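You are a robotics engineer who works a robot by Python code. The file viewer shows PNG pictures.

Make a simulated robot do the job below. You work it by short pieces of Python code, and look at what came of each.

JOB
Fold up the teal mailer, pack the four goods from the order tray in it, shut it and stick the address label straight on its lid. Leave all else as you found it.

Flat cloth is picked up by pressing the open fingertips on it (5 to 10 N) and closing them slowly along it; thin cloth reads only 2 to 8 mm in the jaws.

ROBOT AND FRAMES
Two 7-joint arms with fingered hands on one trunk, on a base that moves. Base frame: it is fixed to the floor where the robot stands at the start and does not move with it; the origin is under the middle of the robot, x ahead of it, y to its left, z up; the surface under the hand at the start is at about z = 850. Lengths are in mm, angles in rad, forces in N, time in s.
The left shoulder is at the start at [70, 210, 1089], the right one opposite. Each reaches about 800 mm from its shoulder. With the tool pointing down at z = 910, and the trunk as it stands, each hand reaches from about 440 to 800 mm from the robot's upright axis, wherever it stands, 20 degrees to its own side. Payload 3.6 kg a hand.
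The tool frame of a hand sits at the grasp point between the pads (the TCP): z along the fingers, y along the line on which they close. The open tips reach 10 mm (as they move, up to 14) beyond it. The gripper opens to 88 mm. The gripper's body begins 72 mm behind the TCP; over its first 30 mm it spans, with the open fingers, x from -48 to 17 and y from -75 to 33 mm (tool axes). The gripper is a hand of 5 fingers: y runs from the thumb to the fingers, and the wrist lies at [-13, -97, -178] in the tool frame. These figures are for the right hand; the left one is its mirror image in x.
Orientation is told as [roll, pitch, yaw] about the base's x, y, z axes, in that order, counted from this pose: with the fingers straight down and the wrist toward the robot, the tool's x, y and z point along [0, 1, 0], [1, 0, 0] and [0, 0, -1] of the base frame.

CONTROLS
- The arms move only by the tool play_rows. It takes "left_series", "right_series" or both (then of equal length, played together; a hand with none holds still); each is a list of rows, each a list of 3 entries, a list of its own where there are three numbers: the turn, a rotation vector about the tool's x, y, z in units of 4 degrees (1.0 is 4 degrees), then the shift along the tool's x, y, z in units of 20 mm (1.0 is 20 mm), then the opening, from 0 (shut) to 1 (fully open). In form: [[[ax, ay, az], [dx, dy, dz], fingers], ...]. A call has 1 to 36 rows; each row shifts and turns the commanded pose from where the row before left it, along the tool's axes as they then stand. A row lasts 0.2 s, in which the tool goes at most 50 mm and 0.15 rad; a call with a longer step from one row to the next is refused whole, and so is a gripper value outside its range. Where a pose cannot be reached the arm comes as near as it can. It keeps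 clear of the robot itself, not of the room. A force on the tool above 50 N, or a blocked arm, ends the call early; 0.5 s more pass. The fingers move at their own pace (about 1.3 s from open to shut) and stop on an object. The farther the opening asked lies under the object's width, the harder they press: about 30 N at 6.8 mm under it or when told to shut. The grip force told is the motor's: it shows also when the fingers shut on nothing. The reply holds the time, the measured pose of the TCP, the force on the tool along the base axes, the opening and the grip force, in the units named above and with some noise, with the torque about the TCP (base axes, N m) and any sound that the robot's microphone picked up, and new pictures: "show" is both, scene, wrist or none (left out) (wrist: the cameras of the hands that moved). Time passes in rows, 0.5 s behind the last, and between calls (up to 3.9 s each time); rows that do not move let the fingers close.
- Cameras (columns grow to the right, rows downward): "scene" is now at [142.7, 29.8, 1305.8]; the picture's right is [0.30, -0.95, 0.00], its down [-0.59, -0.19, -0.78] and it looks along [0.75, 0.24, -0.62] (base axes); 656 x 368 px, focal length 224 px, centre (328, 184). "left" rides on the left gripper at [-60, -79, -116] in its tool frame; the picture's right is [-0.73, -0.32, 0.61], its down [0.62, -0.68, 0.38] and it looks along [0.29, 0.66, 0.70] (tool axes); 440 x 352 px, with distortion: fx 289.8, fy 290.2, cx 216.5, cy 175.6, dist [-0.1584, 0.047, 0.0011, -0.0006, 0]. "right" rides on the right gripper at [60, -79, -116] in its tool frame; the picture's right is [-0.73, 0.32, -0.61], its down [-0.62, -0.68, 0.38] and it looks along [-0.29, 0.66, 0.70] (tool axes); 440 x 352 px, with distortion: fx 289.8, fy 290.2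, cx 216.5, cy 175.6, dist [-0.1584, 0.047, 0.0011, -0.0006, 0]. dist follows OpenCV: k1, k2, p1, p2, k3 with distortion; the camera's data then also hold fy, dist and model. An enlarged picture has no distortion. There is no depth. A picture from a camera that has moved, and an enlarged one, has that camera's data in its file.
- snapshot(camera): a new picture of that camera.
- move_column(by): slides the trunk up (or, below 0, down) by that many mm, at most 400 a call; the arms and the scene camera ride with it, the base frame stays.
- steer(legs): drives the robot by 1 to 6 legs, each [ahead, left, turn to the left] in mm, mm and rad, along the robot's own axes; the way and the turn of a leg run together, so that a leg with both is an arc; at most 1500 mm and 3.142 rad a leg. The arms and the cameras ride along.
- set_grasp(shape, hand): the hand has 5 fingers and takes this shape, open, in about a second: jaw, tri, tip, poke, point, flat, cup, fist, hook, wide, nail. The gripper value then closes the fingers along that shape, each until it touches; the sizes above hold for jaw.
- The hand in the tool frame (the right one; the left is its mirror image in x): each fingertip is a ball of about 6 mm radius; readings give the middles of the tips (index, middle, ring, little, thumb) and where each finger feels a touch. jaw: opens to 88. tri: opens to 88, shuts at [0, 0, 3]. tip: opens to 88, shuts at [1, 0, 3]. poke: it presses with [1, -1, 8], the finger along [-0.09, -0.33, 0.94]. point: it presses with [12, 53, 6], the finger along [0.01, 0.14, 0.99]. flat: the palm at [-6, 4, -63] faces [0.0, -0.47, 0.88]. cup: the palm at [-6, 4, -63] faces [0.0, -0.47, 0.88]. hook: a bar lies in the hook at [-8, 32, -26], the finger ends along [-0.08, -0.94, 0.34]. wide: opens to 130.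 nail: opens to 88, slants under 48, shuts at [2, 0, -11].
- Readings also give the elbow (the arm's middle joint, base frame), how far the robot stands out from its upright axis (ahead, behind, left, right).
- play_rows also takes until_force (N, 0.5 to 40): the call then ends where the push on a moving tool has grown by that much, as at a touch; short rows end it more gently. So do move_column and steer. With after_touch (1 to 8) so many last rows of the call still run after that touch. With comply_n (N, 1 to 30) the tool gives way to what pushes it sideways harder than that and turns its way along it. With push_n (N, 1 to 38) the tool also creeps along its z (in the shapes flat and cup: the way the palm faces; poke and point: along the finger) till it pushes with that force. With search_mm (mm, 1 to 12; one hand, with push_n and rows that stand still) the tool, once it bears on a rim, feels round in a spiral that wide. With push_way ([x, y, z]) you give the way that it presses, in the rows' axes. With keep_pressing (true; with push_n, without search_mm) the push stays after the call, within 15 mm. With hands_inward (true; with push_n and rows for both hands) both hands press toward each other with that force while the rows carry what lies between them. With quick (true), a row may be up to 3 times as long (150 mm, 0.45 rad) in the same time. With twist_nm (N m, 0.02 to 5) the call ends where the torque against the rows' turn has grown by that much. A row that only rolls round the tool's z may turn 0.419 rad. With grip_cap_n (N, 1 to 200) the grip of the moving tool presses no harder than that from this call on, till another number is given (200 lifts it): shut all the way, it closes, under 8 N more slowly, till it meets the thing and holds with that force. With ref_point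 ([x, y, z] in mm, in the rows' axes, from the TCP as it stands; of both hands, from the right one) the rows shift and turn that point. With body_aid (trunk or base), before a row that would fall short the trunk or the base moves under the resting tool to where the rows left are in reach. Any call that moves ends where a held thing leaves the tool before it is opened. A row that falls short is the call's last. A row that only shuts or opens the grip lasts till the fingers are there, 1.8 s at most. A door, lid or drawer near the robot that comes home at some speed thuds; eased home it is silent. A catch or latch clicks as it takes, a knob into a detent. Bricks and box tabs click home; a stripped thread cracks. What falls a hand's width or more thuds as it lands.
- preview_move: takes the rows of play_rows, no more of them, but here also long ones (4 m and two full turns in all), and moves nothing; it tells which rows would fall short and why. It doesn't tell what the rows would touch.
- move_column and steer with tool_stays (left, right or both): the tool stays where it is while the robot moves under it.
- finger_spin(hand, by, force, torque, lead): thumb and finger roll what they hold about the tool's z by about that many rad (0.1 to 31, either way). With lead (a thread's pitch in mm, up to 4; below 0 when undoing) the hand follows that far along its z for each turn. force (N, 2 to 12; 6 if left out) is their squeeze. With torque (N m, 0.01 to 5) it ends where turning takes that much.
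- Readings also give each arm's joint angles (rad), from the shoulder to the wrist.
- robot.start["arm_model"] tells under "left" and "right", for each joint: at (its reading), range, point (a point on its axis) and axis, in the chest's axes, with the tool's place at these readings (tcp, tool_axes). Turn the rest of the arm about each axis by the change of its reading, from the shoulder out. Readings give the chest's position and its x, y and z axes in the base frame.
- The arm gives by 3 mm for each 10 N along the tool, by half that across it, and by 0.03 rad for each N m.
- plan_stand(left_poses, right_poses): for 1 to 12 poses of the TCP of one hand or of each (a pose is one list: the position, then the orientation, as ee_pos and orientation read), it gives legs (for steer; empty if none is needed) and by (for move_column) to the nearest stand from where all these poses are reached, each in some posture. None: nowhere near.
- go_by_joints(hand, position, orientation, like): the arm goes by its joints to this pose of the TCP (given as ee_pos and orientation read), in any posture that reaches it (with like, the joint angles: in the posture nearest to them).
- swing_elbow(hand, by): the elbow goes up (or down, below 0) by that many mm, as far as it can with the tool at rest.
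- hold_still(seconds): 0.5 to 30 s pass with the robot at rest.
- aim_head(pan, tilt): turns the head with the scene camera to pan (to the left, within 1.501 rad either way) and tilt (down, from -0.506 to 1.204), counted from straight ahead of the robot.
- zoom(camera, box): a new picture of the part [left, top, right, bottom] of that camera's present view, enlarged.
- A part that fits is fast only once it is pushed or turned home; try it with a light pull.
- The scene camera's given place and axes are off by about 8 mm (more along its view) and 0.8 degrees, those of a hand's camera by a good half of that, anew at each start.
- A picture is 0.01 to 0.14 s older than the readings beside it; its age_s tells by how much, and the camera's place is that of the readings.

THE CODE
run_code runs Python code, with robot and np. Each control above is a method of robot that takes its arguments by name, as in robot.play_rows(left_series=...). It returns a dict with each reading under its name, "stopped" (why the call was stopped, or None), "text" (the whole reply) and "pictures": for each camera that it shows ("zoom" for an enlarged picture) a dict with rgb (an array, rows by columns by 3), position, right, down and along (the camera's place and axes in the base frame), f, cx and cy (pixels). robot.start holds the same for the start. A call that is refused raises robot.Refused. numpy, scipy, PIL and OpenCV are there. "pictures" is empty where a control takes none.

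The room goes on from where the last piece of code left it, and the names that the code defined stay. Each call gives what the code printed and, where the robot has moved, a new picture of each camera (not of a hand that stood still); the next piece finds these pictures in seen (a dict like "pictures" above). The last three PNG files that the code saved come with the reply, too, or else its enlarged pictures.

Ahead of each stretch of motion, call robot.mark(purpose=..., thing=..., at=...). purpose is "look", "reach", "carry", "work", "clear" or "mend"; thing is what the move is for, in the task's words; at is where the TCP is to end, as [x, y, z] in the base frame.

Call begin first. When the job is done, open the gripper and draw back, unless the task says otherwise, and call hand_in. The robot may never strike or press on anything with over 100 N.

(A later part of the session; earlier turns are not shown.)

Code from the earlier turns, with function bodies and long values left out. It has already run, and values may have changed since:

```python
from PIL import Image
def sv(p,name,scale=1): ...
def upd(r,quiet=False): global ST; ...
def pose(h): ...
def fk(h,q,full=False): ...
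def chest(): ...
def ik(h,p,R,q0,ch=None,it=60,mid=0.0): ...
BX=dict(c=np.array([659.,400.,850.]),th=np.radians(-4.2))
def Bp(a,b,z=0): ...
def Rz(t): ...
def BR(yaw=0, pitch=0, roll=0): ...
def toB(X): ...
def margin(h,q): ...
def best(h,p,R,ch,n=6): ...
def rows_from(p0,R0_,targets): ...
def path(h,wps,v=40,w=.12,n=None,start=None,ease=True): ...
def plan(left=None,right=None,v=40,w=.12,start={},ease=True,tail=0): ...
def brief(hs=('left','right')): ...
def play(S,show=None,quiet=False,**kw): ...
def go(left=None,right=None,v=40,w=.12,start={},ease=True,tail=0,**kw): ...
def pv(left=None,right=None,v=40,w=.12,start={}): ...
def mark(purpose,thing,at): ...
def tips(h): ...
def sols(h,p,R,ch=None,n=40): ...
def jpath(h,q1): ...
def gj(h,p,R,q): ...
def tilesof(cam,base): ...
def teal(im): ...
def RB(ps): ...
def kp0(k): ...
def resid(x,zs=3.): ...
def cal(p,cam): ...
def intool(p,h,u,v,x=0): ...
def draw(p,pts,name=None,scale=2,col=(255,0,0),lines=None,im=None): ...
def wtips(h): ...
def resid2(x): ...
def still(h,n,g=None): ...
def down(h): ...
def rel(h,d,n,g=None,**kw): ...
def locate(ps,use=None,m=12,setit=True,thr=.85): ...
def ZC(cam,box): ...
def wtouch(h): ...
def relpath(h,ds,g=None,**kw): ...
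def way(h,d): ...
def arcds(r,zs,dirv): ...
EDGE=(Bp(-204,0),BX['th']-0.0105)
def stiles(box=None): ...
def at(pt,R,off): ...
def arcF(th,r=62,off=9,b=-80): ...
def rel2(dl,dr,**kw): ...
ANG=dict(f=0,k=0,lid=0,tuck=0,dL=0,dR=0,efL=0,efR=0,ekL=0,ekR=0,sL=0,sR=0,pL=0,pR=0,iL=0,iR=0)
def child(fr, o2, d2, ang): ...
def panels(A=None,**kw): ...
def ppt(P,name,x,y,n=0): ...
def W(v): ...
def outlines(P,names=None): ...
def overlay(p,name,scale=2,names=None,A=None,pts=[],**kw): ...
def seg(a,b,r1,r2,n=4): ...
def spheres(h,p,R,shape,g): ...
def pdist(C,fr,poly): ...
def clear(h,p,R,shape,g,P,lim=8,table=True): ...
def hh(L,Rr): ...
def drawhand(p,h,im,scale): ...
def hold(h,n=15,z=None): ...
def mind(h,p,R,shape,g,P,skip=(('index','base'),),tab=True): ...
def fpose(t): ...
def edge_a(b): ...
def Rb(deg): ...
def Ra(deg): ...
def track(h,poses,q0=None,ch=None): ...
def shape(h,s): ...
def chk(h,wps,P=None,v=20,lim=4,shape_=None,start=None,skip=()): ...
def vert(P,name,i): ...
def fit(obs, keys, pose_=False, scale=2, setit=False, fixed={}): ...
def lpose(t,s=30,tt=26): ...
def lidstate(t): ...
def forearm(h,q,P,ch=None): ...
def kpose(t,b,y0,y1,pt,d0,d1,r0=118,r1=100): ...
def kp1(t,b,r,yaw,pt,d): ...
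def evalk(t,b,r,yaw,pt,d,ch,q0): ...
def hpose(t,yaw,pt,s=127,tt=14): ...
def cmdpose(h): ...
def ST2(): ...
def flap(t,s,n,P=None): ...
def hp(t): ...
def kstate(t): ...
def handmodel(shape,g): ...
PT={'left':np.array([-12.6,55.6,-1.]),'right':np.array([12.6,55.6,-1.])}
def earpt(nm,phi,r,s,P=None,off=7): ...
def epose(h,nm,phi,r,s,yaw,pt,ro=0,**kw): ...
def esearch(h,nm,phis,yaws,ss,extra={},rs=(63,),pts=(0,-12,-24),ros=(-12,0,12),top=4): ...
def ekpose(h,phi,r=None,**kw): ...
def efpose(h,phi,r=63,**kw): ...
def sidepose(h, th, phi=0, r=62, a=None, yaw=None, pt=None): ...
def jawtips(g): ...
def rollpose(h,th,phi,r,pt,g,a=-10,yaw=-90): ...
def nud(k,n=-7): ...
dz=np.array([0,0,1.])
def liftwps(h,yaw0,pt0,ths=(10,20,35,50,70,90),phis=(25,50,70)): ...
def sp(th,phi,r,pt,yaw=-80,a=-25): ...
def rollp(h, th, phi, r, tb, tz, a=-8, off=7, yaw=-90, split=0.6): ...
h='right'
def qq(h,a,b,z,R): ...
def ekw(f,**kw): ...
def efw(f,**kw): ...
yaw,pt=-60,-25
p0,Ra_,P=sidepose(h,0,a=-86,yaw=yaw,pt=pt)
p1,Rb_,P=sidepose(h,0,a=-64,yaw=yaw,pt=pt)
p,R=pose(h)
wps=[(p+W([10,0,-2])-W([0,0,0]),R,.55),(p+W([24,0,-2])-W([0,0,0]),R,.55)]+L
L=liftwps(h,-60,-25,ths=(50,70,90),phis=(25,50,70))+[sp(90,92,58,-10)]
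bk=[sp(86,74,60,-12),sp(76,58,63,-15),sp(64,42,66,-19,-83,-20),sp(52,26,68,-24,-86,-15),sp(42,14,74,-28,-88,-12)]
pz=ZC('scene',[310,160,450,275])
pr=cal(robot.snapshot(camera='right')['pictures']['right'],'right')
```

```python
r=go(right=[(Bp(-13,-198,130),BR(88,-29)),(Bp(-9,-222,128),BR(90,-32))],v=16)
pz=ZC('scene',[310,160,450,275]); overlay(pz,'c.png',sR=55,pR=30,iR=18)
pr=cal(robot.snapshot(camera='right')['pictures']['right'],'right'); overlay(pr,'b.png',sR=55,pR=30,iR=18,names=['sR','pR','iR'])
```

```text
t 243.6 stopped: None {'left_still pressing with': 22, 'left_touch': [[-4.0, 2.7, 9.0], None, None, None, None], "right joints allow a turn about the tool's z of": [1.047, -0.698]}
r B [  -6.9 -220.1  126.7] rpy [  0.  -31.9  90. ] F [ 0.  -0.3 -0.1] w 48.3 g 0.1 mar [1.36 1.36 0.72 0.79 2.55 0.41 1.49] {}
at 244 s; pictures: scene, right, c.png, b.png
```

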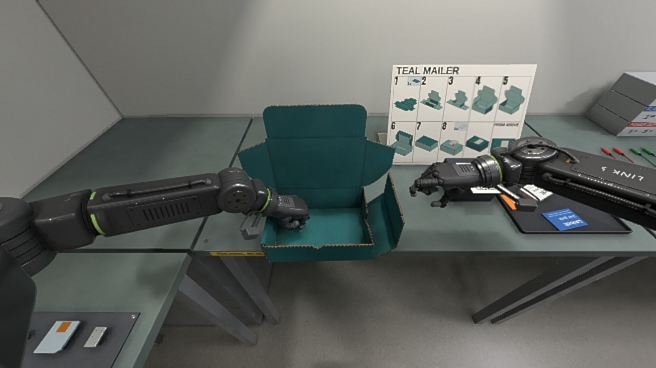

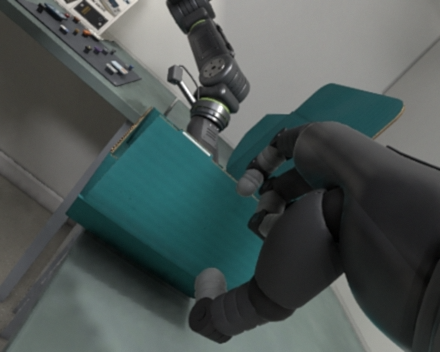

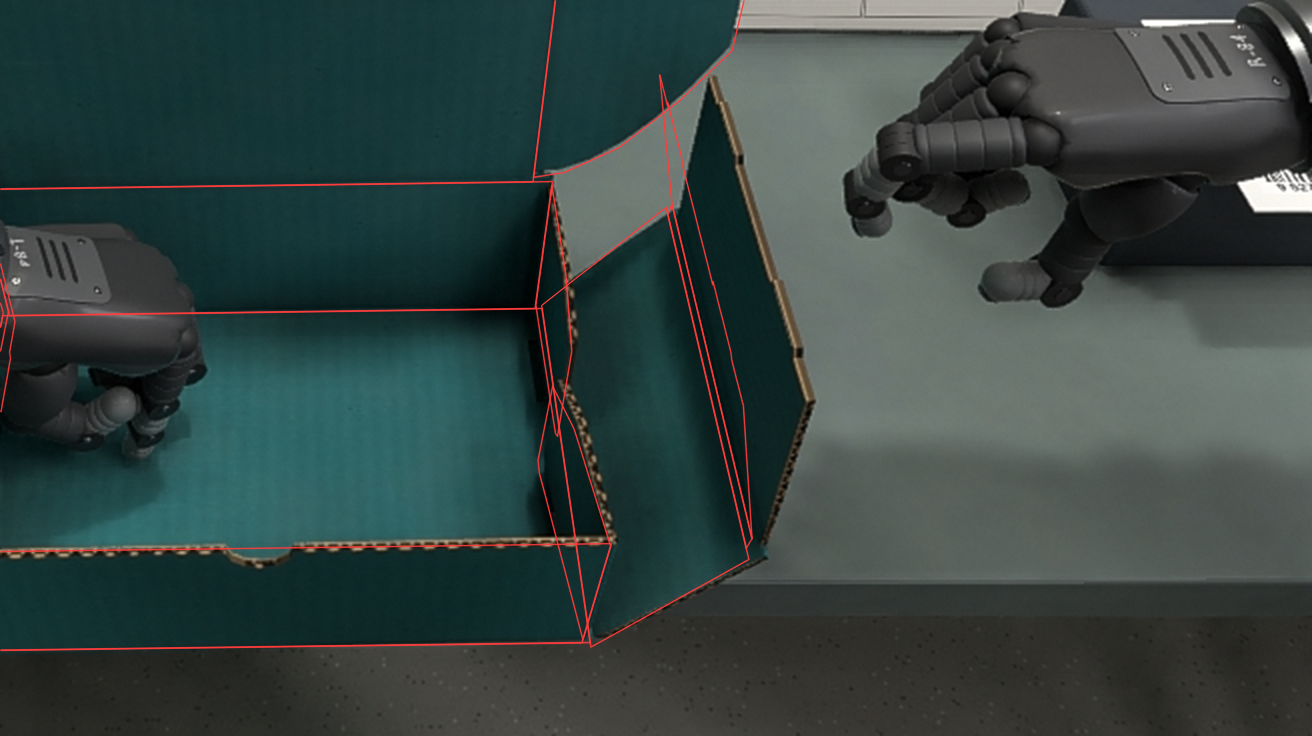

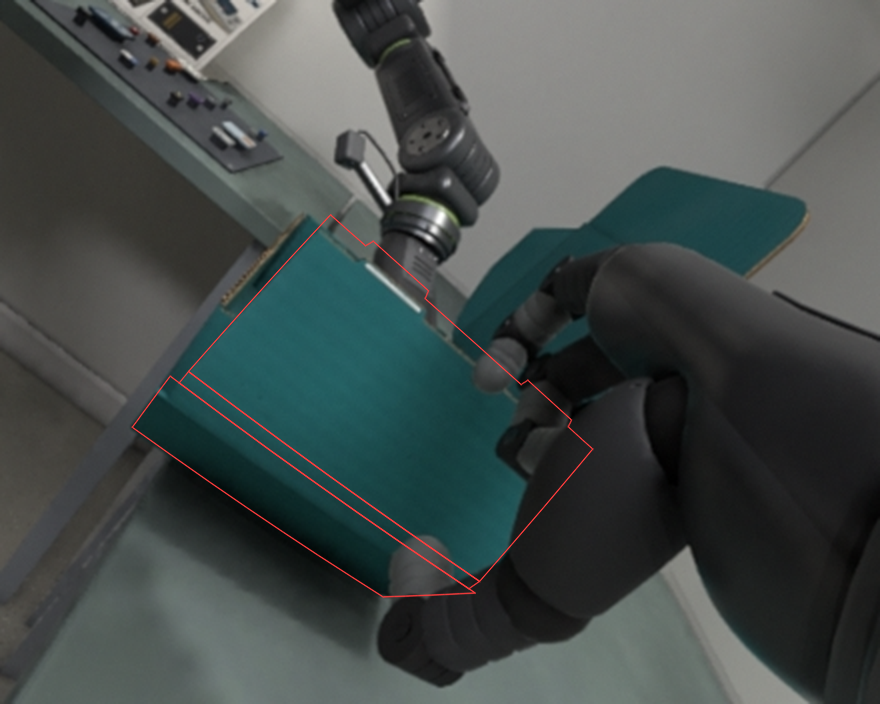

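```python
obs=[(pz,766,560,'sR',(77.2,-78)),(pz,811,402,'iR',(75,-71.3)),(pz,712,78,'iR',(75,71.3)),(pr,321,227,'iR',(75,-71.3))]
x=fit(obs,['sR','pR'],fixed=dict(sR=50,pR=25,iR=12))
th0,ph0=x['sR'],x['pR']+12
print(clear(h,*pose(h),'jaw',1.,panels(sR=th0,pR=ph0*.6,iR=ph0*.4),20))
K=[(th0,ph0,48,262,52,14),(62,ph0+8,48,225,56,7),(76,58,48,180,60,7),(90,68,48,146,62,7),(90,88,49,129,60,7),(90,105,50,126.5,57,7),(90,120,50,126,52,7),(90,135,50,126,45,7),(90,150,50,126,39,7)]
RW=[]
for th,phi,r_,tb,tz,off in K:
    w,P,pt=rollp(h,th,phi,r_,tb,tz,off=off); RW.append(w)
    print(round(th),round(phi),toB(w[0]).round(0),round(pt),round(w[2],2),clear(h,w[0],w[1],'jaw',w[2],P,3),hh((*pose('left'),'poke',1.),(w[0],w[1],'jaw',w[2]))[0])
r=pv(right=RW,v=14,w=.08)
```

```text
{'sR': 51.0, 'pR': 28.6} pose [] res mm [2.5 1.6 0.7 0.5]
[('index', 'iR', 7), ('others', 'iR', 7)]
51 41 [  -8. -222.   87.] -38 1.0 [] 196
62 49 [  -8. -184.   93.] -40 1.0 [('index', 'iR', 0), ('others', 'iR', 0)] 161
76 58 [  -8. -144.   93.] -40 0.95 [('index', 'iR', 0), ('others', 'iR', 0)] 124
90 68 [  -8. -110.   87.] -32 0.85 [('index', 'iR', 0), ('others', 'iR', 0)] 87
90 88 [ -8. -97.  78.] -25 0.68 [('index', 'iR', 0), ('others', 'iR', 0)] 78
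90 105 [ -8. -95.  69.] -16 0.62 [('thumb', 'sR', 1), ('index', 'iR', 0), ('others', 'iR', 0)] 76
90 120 [ -8. -96.  59.] -9 0.56 [('thumb', 'sR', 0), ('thumb', 'pR', 3), ('thumb2', 'sR', 3), ('thumb2', 'pR', 3), ('index', 'iR', 0), ('others', 'iR', 0)] 71
90 135 [ -8. -98.  50.] -4 0.48 [('thumb', 'sR', 0), ('thumb2', 'sR', 1), ('index', 'iR', 0), ('others', 'iR', 0)] 72
90 150 [  -8. -103.   41.] 1 0.38 [('thumb', 'sR', 0), ('thumb2', 'sR', 0), ('index', 'iR', 0), ('others', 'iR', 0)] 76
19 rows: every row is in reach
right fingertips at the last pose, as now bent (base frame): [[509.0, 332.0, 902.0], [515.0, 299.0, 931.0], [529.0, 296.0, 938.0], [538.0, 294.0, 943.0], [507.0, 271.0, 902.0]]
at 244 s; pictures: scene
```

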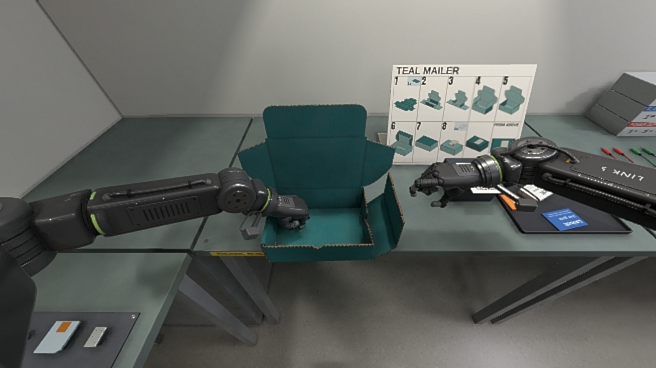

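```python
mark('work','right inner wall of the teal mailer',RW[-1][0])
shape('right','jaw')
S=plan(right=RW,v=14,w=.08,tail=1); g=[x[2] for x in S['right_series']]; g=[1.]+g[:-1]
for x,gg in zip(S['right_series'],g): x[2]=gg
print(np.round(g,2))
r=play(S,grip_cap_n=30); print([toB(x).round(1) for x in wtips('right')],wtouch('right')); brief(['left'])
pl=ZC('left',[90,0,310,110]); overlay(pl,'a.png',sR=90,pR=90,iR=60,names=['base','iR'])
```

```text
right jaw None [[4.6, 48.1, 2.7], [-8.7, 47.7, 4.0], [-22.8, 41.9, 1.7], [-36.3, 40.2, -13.5], [0.9, -50.1, 0.5]] 81.4
[1.   1.   1.   1.   1.   1.   1.   0.99 0.97 0.95 0.91 0.87 0.78 0.67 0.65 0.62 0.58 0.52 0.43 0.38]
t 249.7 stopped: None {'left_still pressing with': 22, 'left_touch': [[-4.0, 4.1, 9.0], None, None, None, None], 'right_touch': [[4.5, 15.7, 4.2], None, None, None, [-0.2, -15.0, 2.2]], "right joints allow a turn about the tool's z of": [0.175, -1.571]}
r B [  -4.1 -105.5   41.6] rpy [-0.1  0.7 89.6] F [ 0.3 -3.5  0.8] w 30.6 g 5.0 mar [0.99 1.   0.18 0.66 2.2  0.94 0.93] {'right_touch': [[4.5, 15.7, 4.2], None, None, None, [-0.2, -15.0, 2.2]]}
[array([ -9.4, -87.1,  38.3]), array([  5.3, -85.6,  39.3]), array([ 19.3, -84.7,  41.7]), array([ 32.3, -87. ,  51.2]), array([  -4.7, -125.8,   39.7])] [array([ -8.5, -89.8,  37.2]), None, None, None, array([  -4. , -120.5,   39.6])]
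l B [ 4.3 52.1 11.4] rpy [  0.   -2.6 -70.3] F [-3.5  6.7 22.3] w 0.0 g 0.0 mar [1.59 1.26 0.85 0.58 1.39 0.75 2.82] {'left_touch': [[-4.0, 4.1, 9.0], None, None, None, None]}
at 250 s; pictures: scene, right, a.png
```

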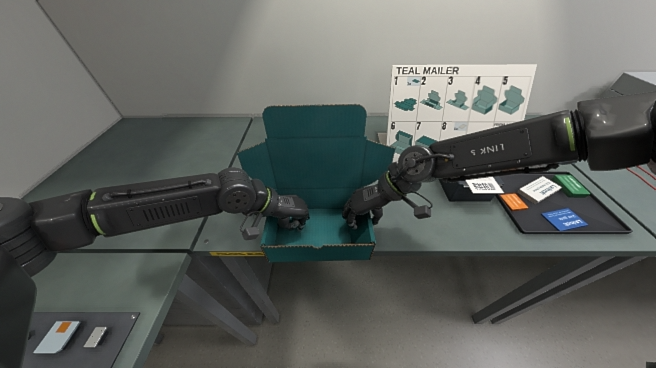

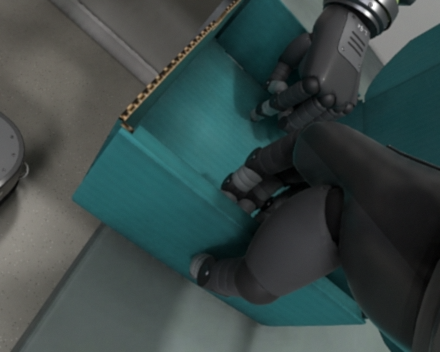

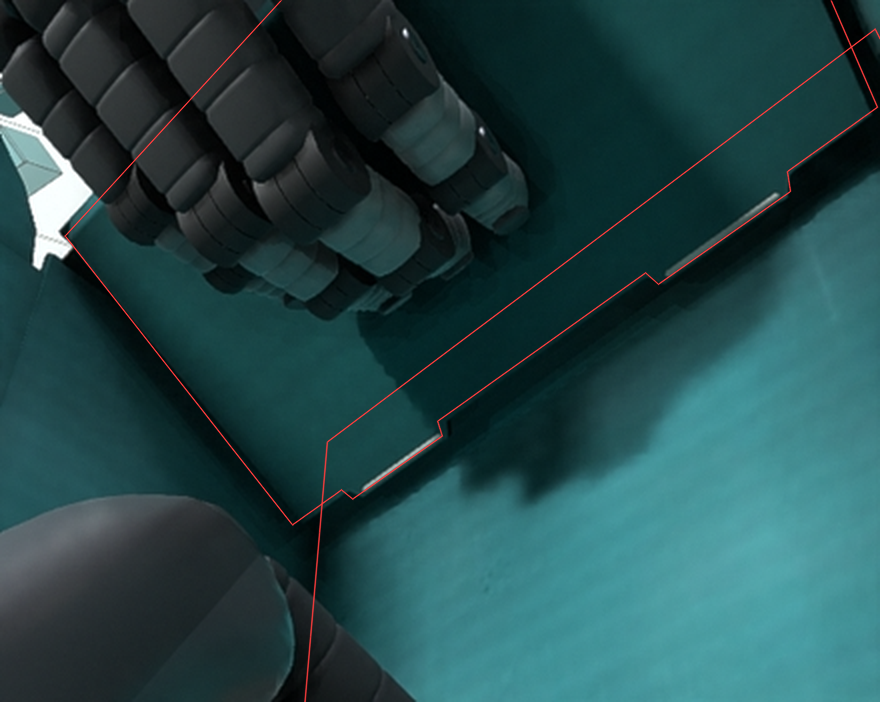

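```python
p,R=pose(h); b0=toB(p)
T=[(Bp(b0[0],b0[1]-2.5,b0[2]-.5),BR(89.6,.7),.3),(Bp(b0[0],b0[1]-5,b0[2]-1),BR(89.6,0),.24),(Bp(b0[0],b0[1]-6,b0[2]-.5),BR(89.6,-2.5),.17),(Bp(b0[0],b0[1]-7,b0[2]),BR(89.6,-5),.1),(Bp(b0[0],b0[1]-8,b0[2]+.5),BR(89.6,-7.5),0),(Bp(b0[0],b0[1]-9,b0[2]+1),BR(89.6,-10),0),(Bp(b0[0],b0[1]-9.5,b0[2]+1.2),BR(89.6,-11),0)]
T+=[T[-1]]*2
r=play({'right_series':rows_from(p,R,T)}); print([toB(x).round(1) for x in wtips('right')],wtouch('right')); brief(['left'])
pl=ZC('left',[130,0,280,110]); overlay(pl,'a.png',sR=90,pR=90,iR=90,names=['base'])
```

```text
t 252.1 stopped: None {'left_mean force': [-3.66, 4.71, 23.04], 'left_still pressing with': 22, 'left_touch': [[-4.1, 5.2, 8.6], None, None, None, None], 'right_mean force': [1.34, 0.75, 2.16], 'right_touch': [[2.3, 12.4, 2.6], [-8.7, 12.4, 2.9], [-23.1, 11.3, 0.4], [-35.6, 9.6, -10.0], [-1.0, -8.6, 2.4]], "right joints allow a turn about the tool's z of": [0.349, -5.585]}
r B [  -6.7 -111.7   42. ] rpy [  0.  -10.9  89.9] F [0.3 1.7 3. ] w 17.5 g 30.2 mar [1.18 1.2  0.38 0.67 2.24 0.87 1.13] {'right_touch': [[2.3, 12.4, 2.6], [-8.7, 12.4, 2.9], [-23.1, 11.3, 0.4], [-35.6, 9.6, -10.0], [-1.0, -8.6, 2.4]]}
[array([ -9.1, -97.3,  41.9]), array([  2.3, -96.9,  42.8]), array([ 16.7, -97.1,  45.5]), array([ 29.6, -99.2,  54.4]), array([  -5.7, -123.9,   38.9])] [array([ -9. , -99. ,  41.8]), array([  2. , -99. ,  41.5]), array([  16.4, -100.5,   43.8]), array([  28.9, -104.2,   53.6]), array([  -5.7, -119.7,   38. ])]
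l B [ 4.6 52.5 12. ] rpy [ -0.1  -2.8 -70.4] F [-2.3  4.5 22.7] w 0.0 g 0.1 mar [1.59 1.26 0.86 0.58 1.39 0.75 2.82] {'left_touch': [[-4.1, 5.2, 8.6], None, None, None, None]}
at 252 s; pictures: scene, right, a.png
```

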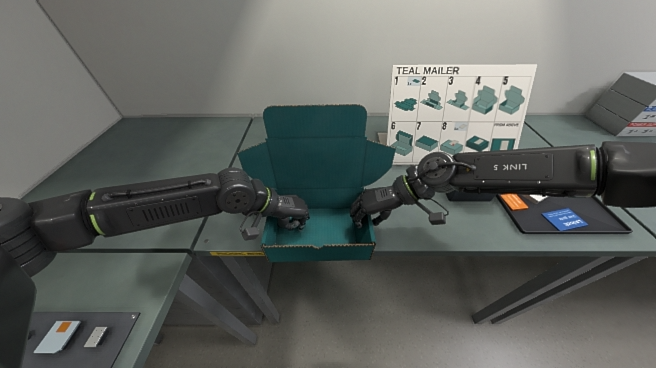

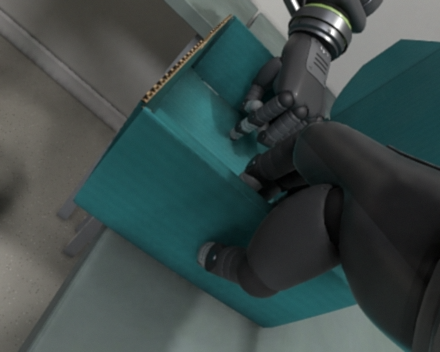

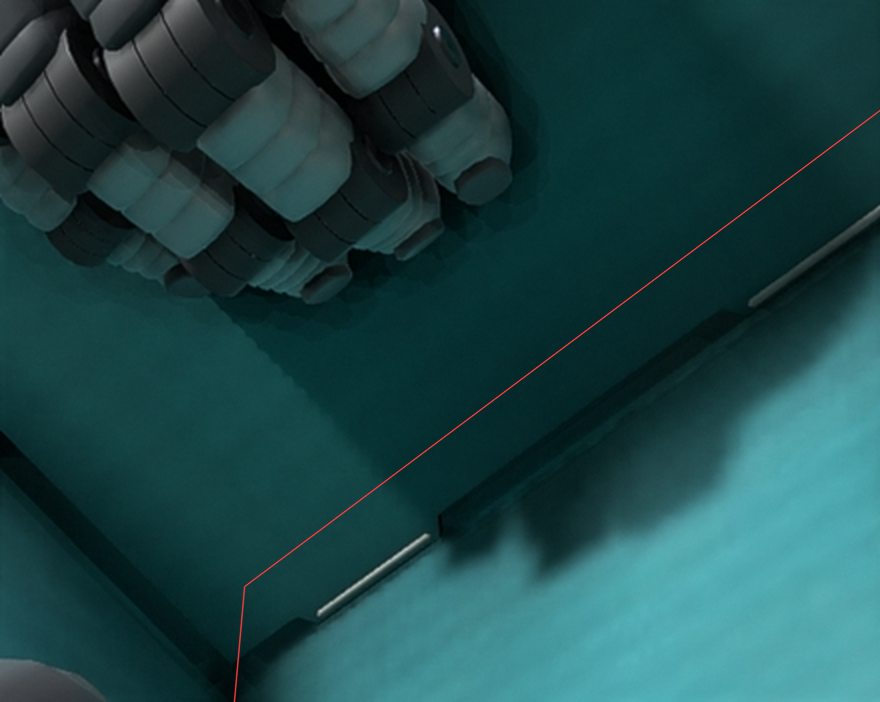

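```python
print(clear(h,pose(h)[0],BR(90,-21),'jaw',.12,panels(sR=90,pR=90,iR=90),3))
rows=[[[-.6,0,0],[0,-.02,-.03],0]]*4+[[[0,0,0],[0,0,0],0]]*2
r=play({'right_series':rows},ref_point=[-1,-8.6,2.4])
print([toB(x).round(1) for x in wtips('right')],wtouch('right')); brief(['left'])
pl=ZC('left',[130,0,280,110]); overlay(pl,'a.png',sR=90,pR=90,iR=90,names=['base'])
```

```text
[('thumb', 'sR', -4), ('thumb', 'iR', 3), ('index', 'efR', -4), ('index', 'iR', 1), ('index2', 'efR', -4), ('index2', 'iR', 1), ('others', 'efR', 2), ('others', 'ekR', -1), ('others', 'sR', 2), ('others', 'pR', -3), ('others', 'iR', -5)]
t 254.0 stopped: None {'left_mean force': [-4.14, 3.62, 21.76], 'left_still pressing with': 22, 'left_touch': [[-4.4, 3.5, 9.9], None, None, None, None], 'right_mean force': [1.46, 0.33, -6.56], 'right_touch': [[12.2, 4.2, 1.4], [-8.9, 4.8, 0.2], [-22.8, 5.8, -2.3], [-35.7, 10.1, -12.1], [1.6, -5.7, 1.6]], "right joints allow a turn about the tool's z of": [0.698, -6.283]}
r B [  -7.6 -115.4   44.2] rpy [  0.1 -20.3  89.8] F [ 3.7 -0.3 -4. ] w 8.8 g 30.2 mar [1.36 1.31 0.55 0.7  2.36 0.82 1.33] {'right_touch': [[12.2, 4.2, 1.4], [-8.9, 4.8, 0.2], [-22.8, 5.8, -2.3], [-35.7, 10.1, -12.1], [1.6, -5.7, 1.6]]}
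[array([ -19.6, -108.4,   44.7]), array([   1.7, -106.3,   46.2]), array([  15.2, -105. ,   49.1]), array([  28.6, -107.3,   59.4]), array([  -8.4, -123.7,   39.8])] [array([ -19.8, -110.9,   44.4]), array([   1.3, -110.9,   45.7]), array([  15.2, -110.8,   48.3]), array([  28.2, -110.3,   59. ]), array([  -9.2, -120.2,   40.7])]
l B [ 4.7 52.3 12.4] rpy [ -0.1  -2.5 -70.4] F [-3.8  3.1 22.2] w 0.0 g 0.1 mar [1.58 1.26 0.86 0.58 1.4  0.75 2.83] {'left_touch': [[-4.4, 3.5, 9.9], None, None, None, None]}
at 254 s; pictures: scene, right, a.png
```

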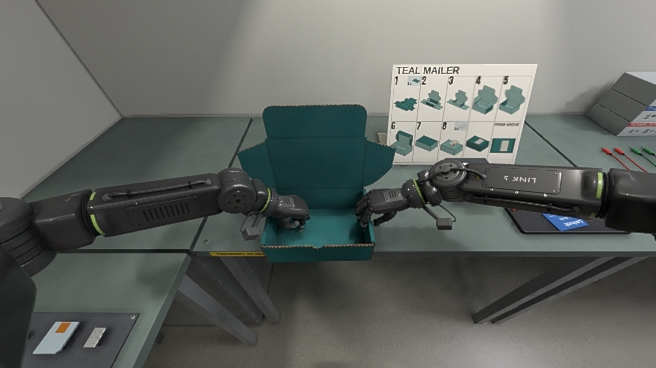

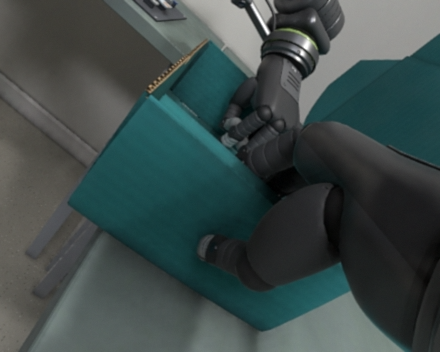

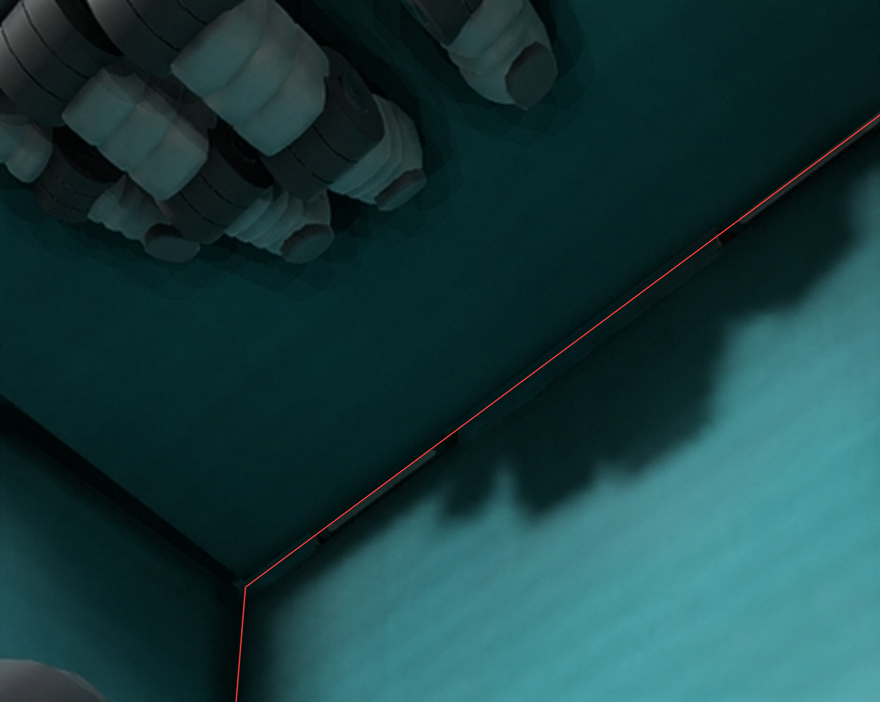

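```python
rows=[[[.9,0,0],[0,0,.04],0]]*4+[[[.4,0,0],[0,0,0],.12],[[0,0,0],[0,0,-.03],.18],[[0,0,0],[0,0,-.03],.26],[[0,0,0],[0,0,0],.26]]
r=play({'right_series':rows},ref_point=[1.6,-3,1.6])
print([toB(x).round(1) for x in wtips('right')],wtouch('right')); brief(['left'])
pl=ZC('left',[130,0,280,110]); overlay(pl,'a.png',sR=90,pR=90,iR=90,names=['base'])
```

```text
t 256.1 stopped: None {'left_still pressing with': 22, 'left_touch': [[-4.4, 4.4, 9.6], None, None, None, None], "right joints allow a turn about the tool's z of": [0.349, -5.585], 'heard': 'click, click, click, click'}
r B [  -8.5 -115.5   42.7] rpy [-0.1 -4.9 89.9] F [-0.1 -0.   0.4] w 22.0 g 0.0 mar [1.08 1.14 0.29 0.65 2.17 0.89 1.  ] {}
[array([-14.9, -98.3,  41.1]), array([  0.5, -99.5,  40.7]), array([ 14.8, -98.4,  44.4]), array([ 28.3, -97.3,  56.2]), array([  -9. , -132.8,   39.8])] []
l B [ 4.5 52.6 12.4] rpy [  0.1  -2.8 -70.4] F [-3.6  4.2 20.5] w 0.0 g 0.1 mar [1.59 1.26 0.86 0.58 1.39 0.75 2.82] {'left_touch': [[-4.4, 4.4, 9.6], None, None, None, None]}
at 256 s; pictures: scene, right, a.png
```

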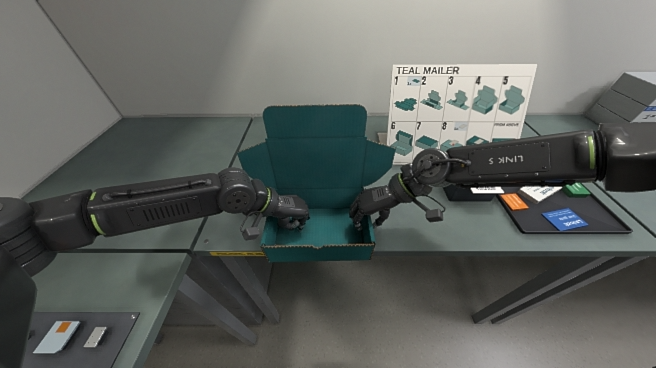

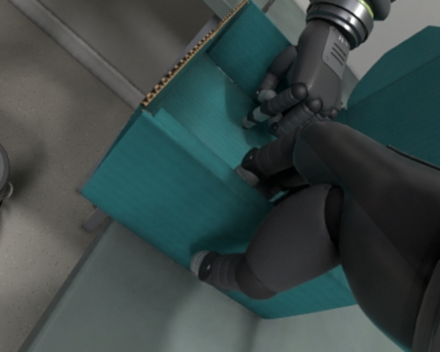

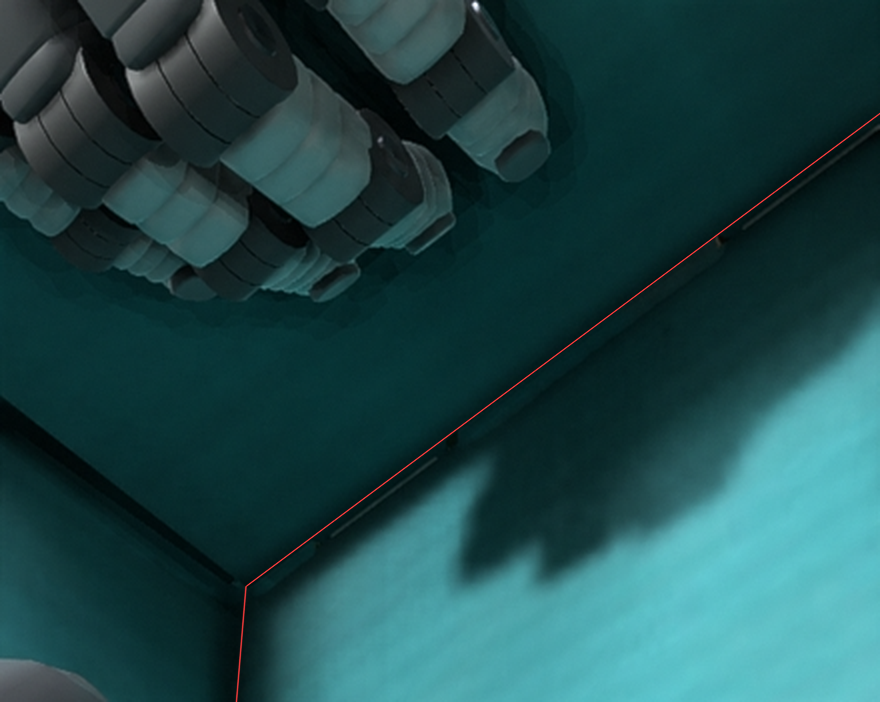

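```python
ANG.update(sR=90,pR=90,iR=90,efR=90,ekR=90)
pl=ZC('left',[175,25,275,105]); 
im=np.clip((pl['rgb'].astype(float)/255)**.55*255,0,255).astype(np.uint8); Image.fromarray(im).resize((880,704),Image.LANCZOS).save('a.png')
pz=ZC('scene',[225,95,445,275]); overlay(pz,'b.png')
pc=ZC('scene',[370,50,650,240]); sv(pc,'c.png',2)
print(EDGE)
```

```text
(array([470.99, 411.23, 850.  ]), np.float64(-0.04486922933688337))
at 256 s; pictures: a.png, b.png, c.png
```

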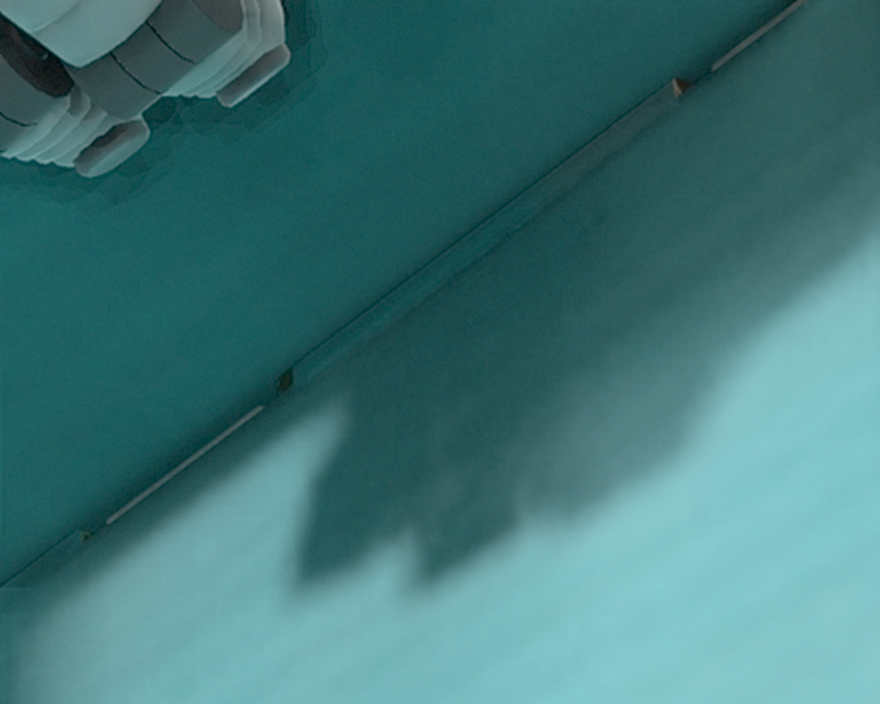

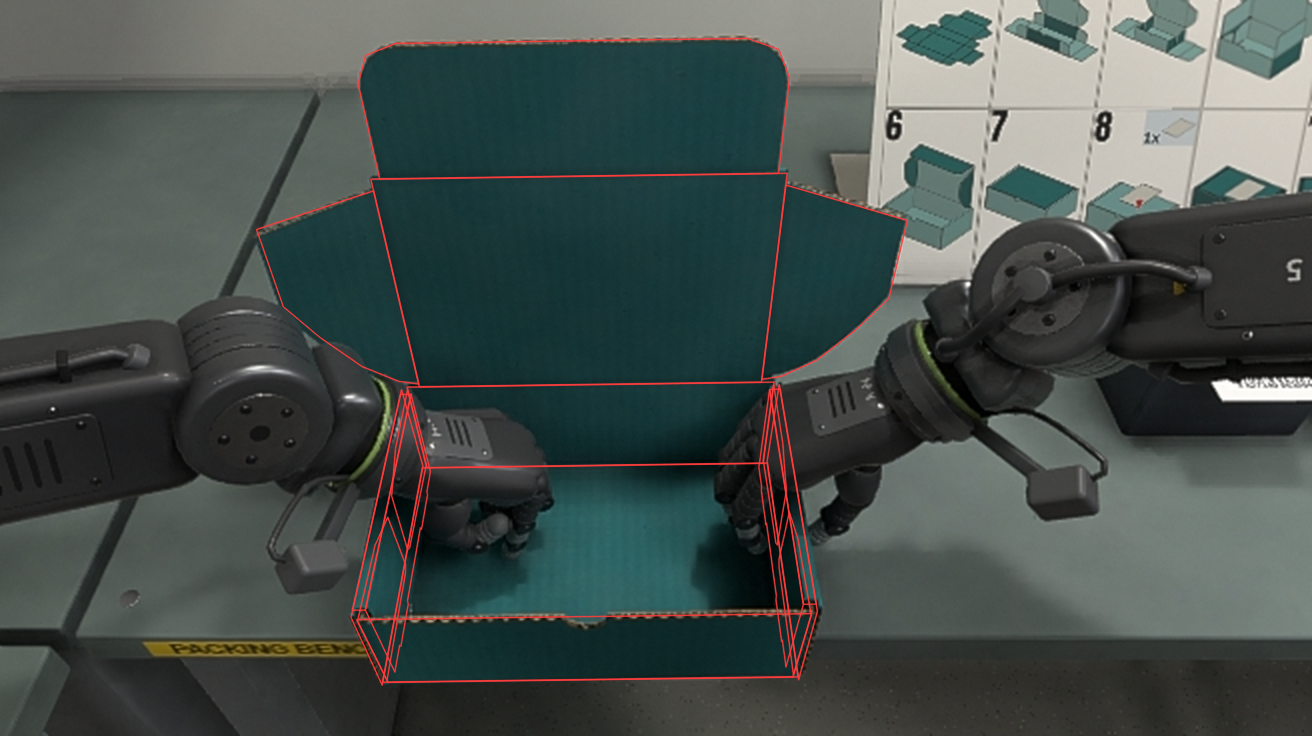

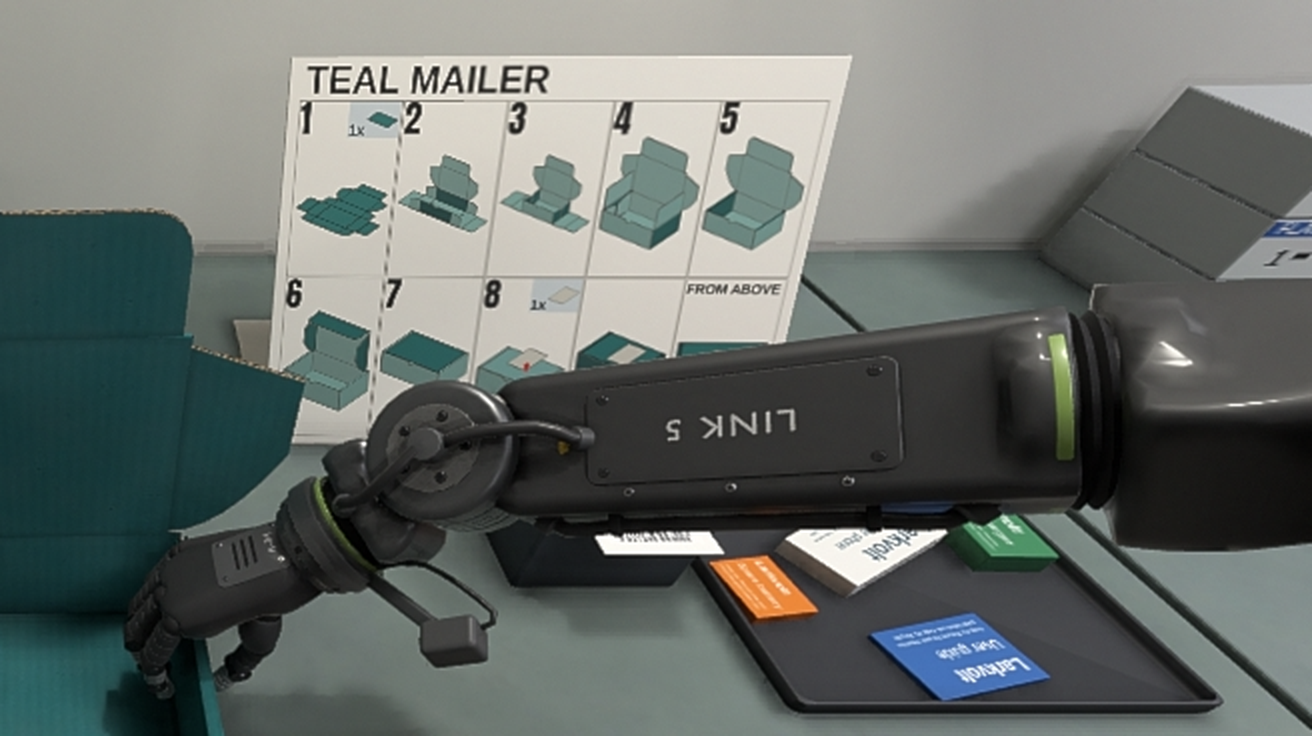

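```python
def flex(phi): return float(np.interp(phi,[0,8,20,40,60,90,128],[0,6,13,9,5,0,-4])), float(np.interp(phi,[0,3,85,110],[87.1,89.5,89.5,87]))
def dpose(h,phi,yaw=85,pt=-45,ro=0,r=57,u=61,off=7,fl=None):
    sg=1 if h=='left' else -1; nm='d'+h[0].upper(); l,k=fl or flex(max(phi,0))
    P=panels(**{nm:phi,'lid':l,'k':k}); s=np.sign(P[nm][1][1][1])
    R=BR(-sg*yaw,pt,-sg*ro); return at(W(ppt(P,nm,r,s*u,-off)),R,PT[h]),R,P
def obst(h,p,R,shape,g):
    # distance to dispenser box and card plane
    o={}
    for k,(C,r) in spheres(h,p,R,shape,g).items():
        Cw=np.array([Bp(*c) for c in C])
        d1=(np.linalg.norm(np.maximum(0,np.maximum([565,-110,850]-Cw,Cw-[725,25,925])),axis=1)-r).min()
        d2=(np.linalg.norm(np.maximum(0,np.maximum([762,-275,850]-Cw,Cw-[900,192,1125])),axis=1)-r).min()
        o['disp']=min(o.get('disp',1e9),round(d1)); o['card']=min(o.get('card',1e9),round(d2))
    return o
c_old=BX['c'].copy(); BX['c']=np.array([556,245,850.])
LHp=pose('left'); dsh=BX['c']-c_old
for yaw,pt in[(85,-45),(75,-45),(85,-60),(70,-35),(90,-35)]:
    print(yaw,pt); seq=[]
    for phi in(-5,20,60,90,128):
        p,R,P=dpose('right',phi,yaw,pt); seq.append((p,R))
        print('  ',phi,toB(p).round(0),clear('right',p,R,'point',1.,P,6),obst('right',p,R,'point',1.),hh((LHp[0]+dsh,LHp[1],'poke',1.),(p,R,'point',1.))[0],mind('left',LHp[0]+dsh,LHp[1],'poke',1.,{k:P[k] for k in('lid','dR','dL','tuck')}))
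    print(track('right',seq)[0])
BX['c']=c_old
```

```text
85 -45
   -5 [ 104. -201.  103.] [('index', 'dR', -3), ('index2', 'dR', -3)] {'disp': 39, 'card': 67} 203 (27.0, 'others', 'lid')
   20 [  60. -201.   99.] [('index', 'dR', 0), ('index2', 'dR', 5)] {'disp': 37, 'card': 111} 188 (20.3, 'others', 'lid')
   60 [  35. -179.  100.] [('index', 'dR', -1)] {'disp': 38, 'card': 135} 163 (22.7, 'others', 'lid')
   90 [  30. -152.  105.] [('index', 'dR', -1)] {'disp': 41, 'card': 139} 138 (24.4, 'others', 'lid')
   128 [  48. -115.  109.] [('index', 'dR', 0)] {'disp': 45, 'card': 121} 111 (27.2, 'others', 'lid')
[(0.03, 6, 24, 0.2), (0.03, 6, 15, 0.15), (0.03, 6, 7, 0.08), (0.03, 6, 3, 0.01), (0.07, 6, 0, 0.0)]
75 -45
   -5 [  97. -202.  103.] [('index', 'dR', -5), ('index2', 'dR', -5)] {'disp': 41, 'card': 77} 203 (27.0, 'others', 'lid')
   20 [  53. -202.   99.] [('index', 'dR', 0), ('index2', 'dR', 3)] {'disp': 37, 'card': 121} 188 (20.3, 'others', 'lid')
   60 [  28. -180.  100.] [('index', 'dR', -1)] {'disp': 39, 'card': 145} 163 (22.7, 'others', 'lid')
   90 [  24. -153.  105.] [('index', 'dR', -1)] {'disp': 47, 'card': 149} 138 (24.4, 'others', 'lid')
   128 [  41. -116.  109.] [('index', 'dR', -1)] {'disp': 46, 'card': 130} 111 (27.2, 'others', 'lid')
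[(0.03, 6, 8, 0.08), (0.03, 6, 2, 0.01), (0.15, 6, 0, 0.0), (0.25, 6, 0, 0.0), (0.34, 6, 0, 0.0)]
85 -60
   -5 [ 105. -191.   94.] [('index', 'dR', -2), ('index2', 'dR', -2)] {'disp': -9, 'card': 67} 204 (27.0, 'others', 'lid')
   20 [  61. -190.   91.] [('index', 'dR', 0), ('index2', 'dR', 5)] {'disp': -6, 'card': 111} 189 (20.3, 'others', 'lid')
   60 [  36. -169.   91.] [('index', 'dR', 0)] {'disp': -18, 'card': 135} 164 (22.7, 'others', 'lid')
   90 [  31. -141.   96.] [('index', 'dR', 0)] {'disp': -20, 'card': 139} 140 (24.4, 'others', 'lid')
   128 [  48. -105.  101.] [('index', 'dR', 0)] {'disp': -15, 'card': 121} 112 (27.2, 'others', 'lid')
[(0.03, 6, 30, 0.27), (0.03, 6, 21, 0.23), (0.03, 6, 14, 0.15), (0.03, 6, 8, 0.09), (0.03, 6, 4, 0.06)]
70 -35
   -5 [  92. -207.  110.] [('index', 'dR', -5), ('index2', 'dR', -5)] {'disp': 53, 'card': 81} 203 (27.0, 'others', 'lid')
   20 [  48. -207.  106.] [('index', 'dR', 0), ('index2', 'dR', 2)] {'disp': 50, 'card': 125} 187 (20.3, 'others', 'lid')
   60 [  23. -186.  107.] [('index', 'dR', -2)] {'disp': 53, 'card': 149} 163 (22.7, 'others', 'lid')
   90 [  18. -158.  111.] [('index', 'dR', -2)] {'disp': 68, 'card': 153} 138 (24.4, 'others', 'lid')
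   128 [  36. -122.  116.] [('index', 'dR', -1)] {'disp': 81, 'card': 135} 111 (27.2, 'others', 'lid')
[(0.11, 6, 0, 0.0), (0.23, 6, 0, 0.0), (0.34, 6, 0, 0.0), (0.43, 6, 0, 0.0), (0.51, 6, 0, 0.0)]
90 -35
   -5 [ 107. -206.  110.] [('index', 'dR', -2), ('index2', 'dR', -2)] {'disp': 53, 'card': 51} 202 (27.0, 'others', 'lid')
   20 [  63. -206.  106.] [('index', 'dR', 0), ('index2', 'dR', 5)] {'disp': 50, 'card': 95} 187 (20.3, 'others', 'lid')
   60 [  38. -184.  107.] [('index', 'dR', -2)] {'disp': 50, 'card': 120} 162 (22.7, 'others', 'lid')
   90 [  34. -157.  111.] [('index', 'dR', -2)] {'disp': 63, 'card': 123} 138 (24.4, 'others', 'lid')
   128 [  51. -120.  116.] [('index', 'dR', -1)] {'disp': 80, 'card': 105} 111 (27.2, 'others', 'lid')
[(0.03, 6, 25, 0.26), (0.03, 6, 16, 0.17), (0.03, 6, 11, 0.12), (0.03, 6, 3, 0.04), (0.03, 6, 1, 0.0)]
at 256 s; pictures: none, as the robot has not moved
```

```python
c_old=BX['c'].copy(); BX['c']=np.array([556,250,850.]); dsh=BX['c']-c_old
res=[]
for yaw in(60,66,72):
 for pt in(-25,-32,-40):
  for ro in(0,8,16):
    seq=[];cl=[]
    for phi in(-6,0,20,60,90,128):
        p,R,P=dpose('right',phi,yaw,pt,ro*np.interp(phi,[0,90],[1,0])); seq.append((p,R))
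        c=[x[2] for x in clear('right',p,R,'point',1.,P,20) if x[0]!='index']; cl.append(min(c) if c else 20)
    o=track('right',seq)[0]; res.append((min(x[0] for x in o),cl,yaw,pt,ro,[x[:2] for x in o]))
for x in res: print(x)
BX['c']=c_old
```

```text
(0.46, [-6, -7, 1, 4, 6, 8], 60, -25, 0, [(0.46, 6), (0.46, 6), (0.51, 6), (0.6, 6), (0.66, 6), (0.73, 6)])
(0.27, [-6, -5, 3, 4, 6, 8], 60, -25, 8, [(0.27, 6), (0.27, 6), (0.38, 6), (0.54, 6), (0.67, 6), (0.73, 6)])
(0.06, [-3, -2, 4, 5, 6, 8], 60, -25, 16, [(0.06, 6), (0.07, 6), (0.25, 6), (0.49, 6), (0.67, 6), (0.73, 6)])
(0.45, [-6, -6, 1, 4, 7, 9], 60, -32, 0, [(0.45, 6), (0.45, 6), (0.52, 6), (0.61, 6), (0.7, 6), (0.77, 6)])
(0.25, [-5, -4, 2, 5, 7, 9], 60, -32, 8, [(0.25, 6), (0.26, 6), (0.38, 6), (0.56, 6), (0.7, 6), (0.78, 6)])
(0.03, [-3, -2, 4, 6, 7, 9], 60, -32, 16, [(0.03, 6), (0.05, 6), (0.25, 6), (0.51, 6), (0.7, 6), (0.78, 6)])
(0.42, [-7, -6, 0, 5, 9, 11], 60, -40, 0, [(0.42, 6), (0.42, 6), (0.49, 6), (0.59, 6), (0.69, 6), (0.78, 6)])
(0.21, [-6, -4, 2, 6, 9, 11], 60, -40, 8, [(0.21, 6), (0.22, 6), (0.35, 6), (0.53, 6), (0.69, 6), (0.78, 6)])
(0.03, [-4, -2, 3, 6, 9, 11], 60, -40, 16, [(0.03, 6), (0.03, 6), (0.21, 6), (0.48, 6), (0.69, 6), (0.78, 6)])
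(0.3, [-7, -7, 2, 4, 6, 7], 66, -25, 0, [(0.3, 6), (0.3, 6), (0.37, 6), (0.46, 6), (0.53, 6), (0.6, 6)])
(0.09, [-5, -3, 3, 5, 6, 7], 66, -25, 8, [(0.09, 6), (0.1, 6), (0.24, 6), (0.41, 6), (0.54, 6), (0.6, 6)])
(0.03, [-2, 0, 5, 5, 6, 7], 66, -25, 16, [(0.03, 6), (0.03, 6), (0.12, 6), (0.37, 6), (0.54, 6), (0.61, 6)])
(0.28, [-6, -5, 2, 5, 7, 9], 66, -32, 0, [(0.28, 6), (0.28, 6), (0.36, 6), (0.46, 6), (0.55, 6), (0.62, 6)])
(0.06, [-4, -3, 3, 6, 7, 9], 66, -32, 8, [(0.06, 6), (0.07, 6), (0.22, 6), (0.41, 6), (0.55, 6), (0.63, 6)])
(0.03, [-2, -1, 5, 6, 7, 9], 66, -32, 16, [(0.03, 6), (0.03, 6), (0.09, 6), (0.36, 6), (0.56, 6), (0.64, 6)])
(0.23, [-6, -5, 1, 6, 9, 11], 66, -40, 0, [(0.23, 6), (0.24, 6), (0.32, 6), (0.43, 6), (0.53, 6), (0.62, 6)])
(0.03, [-4, -3, 3, 7, 9, 11], 66, -40, 8, [(0.03, 6), (0.03, 6), (0.18, 6), (0.38, 6), (0.53, 6), (0.62, 6)])
(0.03, [-2, -1, 4, 7, 9, 11], 66, -40, 16, [(0.03, 6), (0.03, 6), (0.03, 6), (0.32, 6), (0.53, 6), (0.62, 6)])
(0.12, [-7, -5, 3, 5, 6, 7], 72, -25, 0, [(0.12, 6), (0.13, 6), (0.23, 6), (0.33, 6), (0.4, 6), (0.47, 6)])
(0.03, [-3, -2, 4, 5, 6, 7], 72, -25, 8, [(0.03, 6), (0.03, 6), (0.11, 6), (0.29, 6), (0.42, 6), (0.48, 6)])
(0.03, [0, 1, 6, 6, 6, 7], 72, -25, 16, [(0.03, 6), (0.03, 6), (0.03, 6), (0.25, 6), (0.43, 6), (0.49, 6)])
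(0.08, [-5, -4, 2, 6, 8, 9], 72, -32, 0, [(0.08, 6), (0.09, 6), (0.2, 6), (0.31, 6), (0.4, 6), (0.48, 6)])
(0.03, [-3, -2, 4, 6, 8, 9], 72, -32, 8, [(0.03, 6), (0.03, 6), (0.07, 6), (0.27, 6), (0.41, 6), (0.48, 6)])
(0.03, [-1, 0, 6, 7, 8, 9], 72, -32, 16, [(0.03, 6), (0.03, 6), (0.03, 6), (0.22, 6), (0.42, 6), (0.49, 6)])
(0.03, [-5, -4, 2, 7, 9, 10], 72, -40, 0, [(0.03, 6), (0.03, 6), (0.16, 6), (0.28, 6), (0.38, 6), (0.46, 6)])
(0.03, [-3, -2, 4, 7, 9, 10], 72, -40, 8, [(0.03, 6), (0.03, 6), (0.03, 6), (0.23, 6), (0.38, 6), (0.47, 6)])
(0.03, [-1, 0, 6, 8, 9, 10], 72, -40, 16, [(0.03, 6), (0.03, 6), (0.03, 6), (0.17, 6), (0.38, 6), (0.46, 6)])
at 256 s; pictures: none, as the robot has not moved
```

```python
mark('carry','teal mailer',pose('right')[0]+[38,-190,0])
r=play(still('right',2,g=0.0),grip_cap_n=6)
r=rel2([[0,0,6],[0,0,7]]+[[x,0,0] for x in(5,11,12,11,5)],[[0,0,0]]*2+[[x,0,0] for x in(5,11,12,11,5)],grip_cap_n=6)
print(wtouch('right'),wtouch('left'))
BX['c']=Bp(44,0); brief()
pz=ZC('scene',[225,85,445,265]); overlay(pz,'b.png')
```

```text
t 257.8 stopped: None {'left_mean force': [-3.41, 3.68, 21.52], 'left_still pressing with': 22, 'left_touch': [[-3.7, 3.6, 8.3], None, None, None, None], 'right_mean force': [-0.2, 1.52, 0.58], 'right_touch': [[5.1, 2.5, 2.8], [-10.1, 2.4, 3.4], [-23.0, 2.9, 1.4], [-35.8, 3.9, -9.4], [0.6, -6.5, 2.8]], "right joints allow a turn about the tool's z of": [0.349, -5.585]}
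r B [  -7.7 -114.7   44.8] rpy [-0.2 -4.9 90. ] F [0.6 2.2 1.1] w 2.9 g 5.2 mar [1.08 1.14 0.29 0.65 2.17 0.89 1.  ] {'right_touch': [[5.1, 2.5, 2.8], [-10.1, 2.4, 3.4], [-23.0, 2.9, 1.4], [-35.8, 3.9, -9.4], [0.6, -6.5, 2.8]]}
t 260.4 stopped: None {'right_touch': [[4.2, 2.9, 3.3], [-7.7, 3.5, 4.2], [-22.6, 2.6, -0.1], [-34.3, 2.7, -10.3], [-0.1, -7.6, 2.9]], "left joints allow a turn about the tool's z of": [1.396, -3.142], "right joints allow a turn about the tool's z of": [0.524, -1.222]}
l B [49.7 52.4 14.7] rpy [  0.   -2.3 -70.3] F [ 0.5 -0.2 -0.4] w 0.0 g 0.1 mar [1.59 1.18 0.91 0.76 1.26 0.7  2.66] {}
r B [  37.6 -113.4   42.4] rpy [ 0.1 -4.9 89.8] F [-1.3 -0.   1.7] w 3.0 g 5.5 mar [1.15 1.07 0.37 0.84 2.23 0.78 1.07] {'right_touch': [[4.2, 2.9, 3.3], [-7.7, 3.5, 4.2], [-22.6, 2.6, -0.1], [-34.3, 2.7, -10.3], [-0.1, -7.6, 2.9]]}
[array([  33.4, -110.2,   39.4]), array([  45.3, -109.5,   38.5]), array([  60.2, -110.9,   42.7]), array([  71.9, -111.7,   52.9]), array([  37.6, -120.7,   38.9])] []
l B [ 5.7 52.4 14.7] rpy [  0.   -2.3 -70.3] F [ 0.5 -0.2 -0.4] w 0.0 g 0.1 mar [1.59 1.18 0.91 0.76 1.26 0.7  2.66] {}
r B [  -6.4 -113.4   42.4] rpy [ 0.1 -4.9 89.8] F [-1.3 -0.   1.7] w 3.0 g 5.5 mar [1.15 1.07 0.37 0.84 2.23 0.78 1.07] {'right_touch': [[4.2, 2.9, 3.3], [-7.7, 3.5, 4.2], [-22.6, 2.6, -0.1], [-34.3, 2.7, -10.3], [-0.1, -7.6, 2.9]]}
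at 260 s; pictures: scene, right, left, b.png
```

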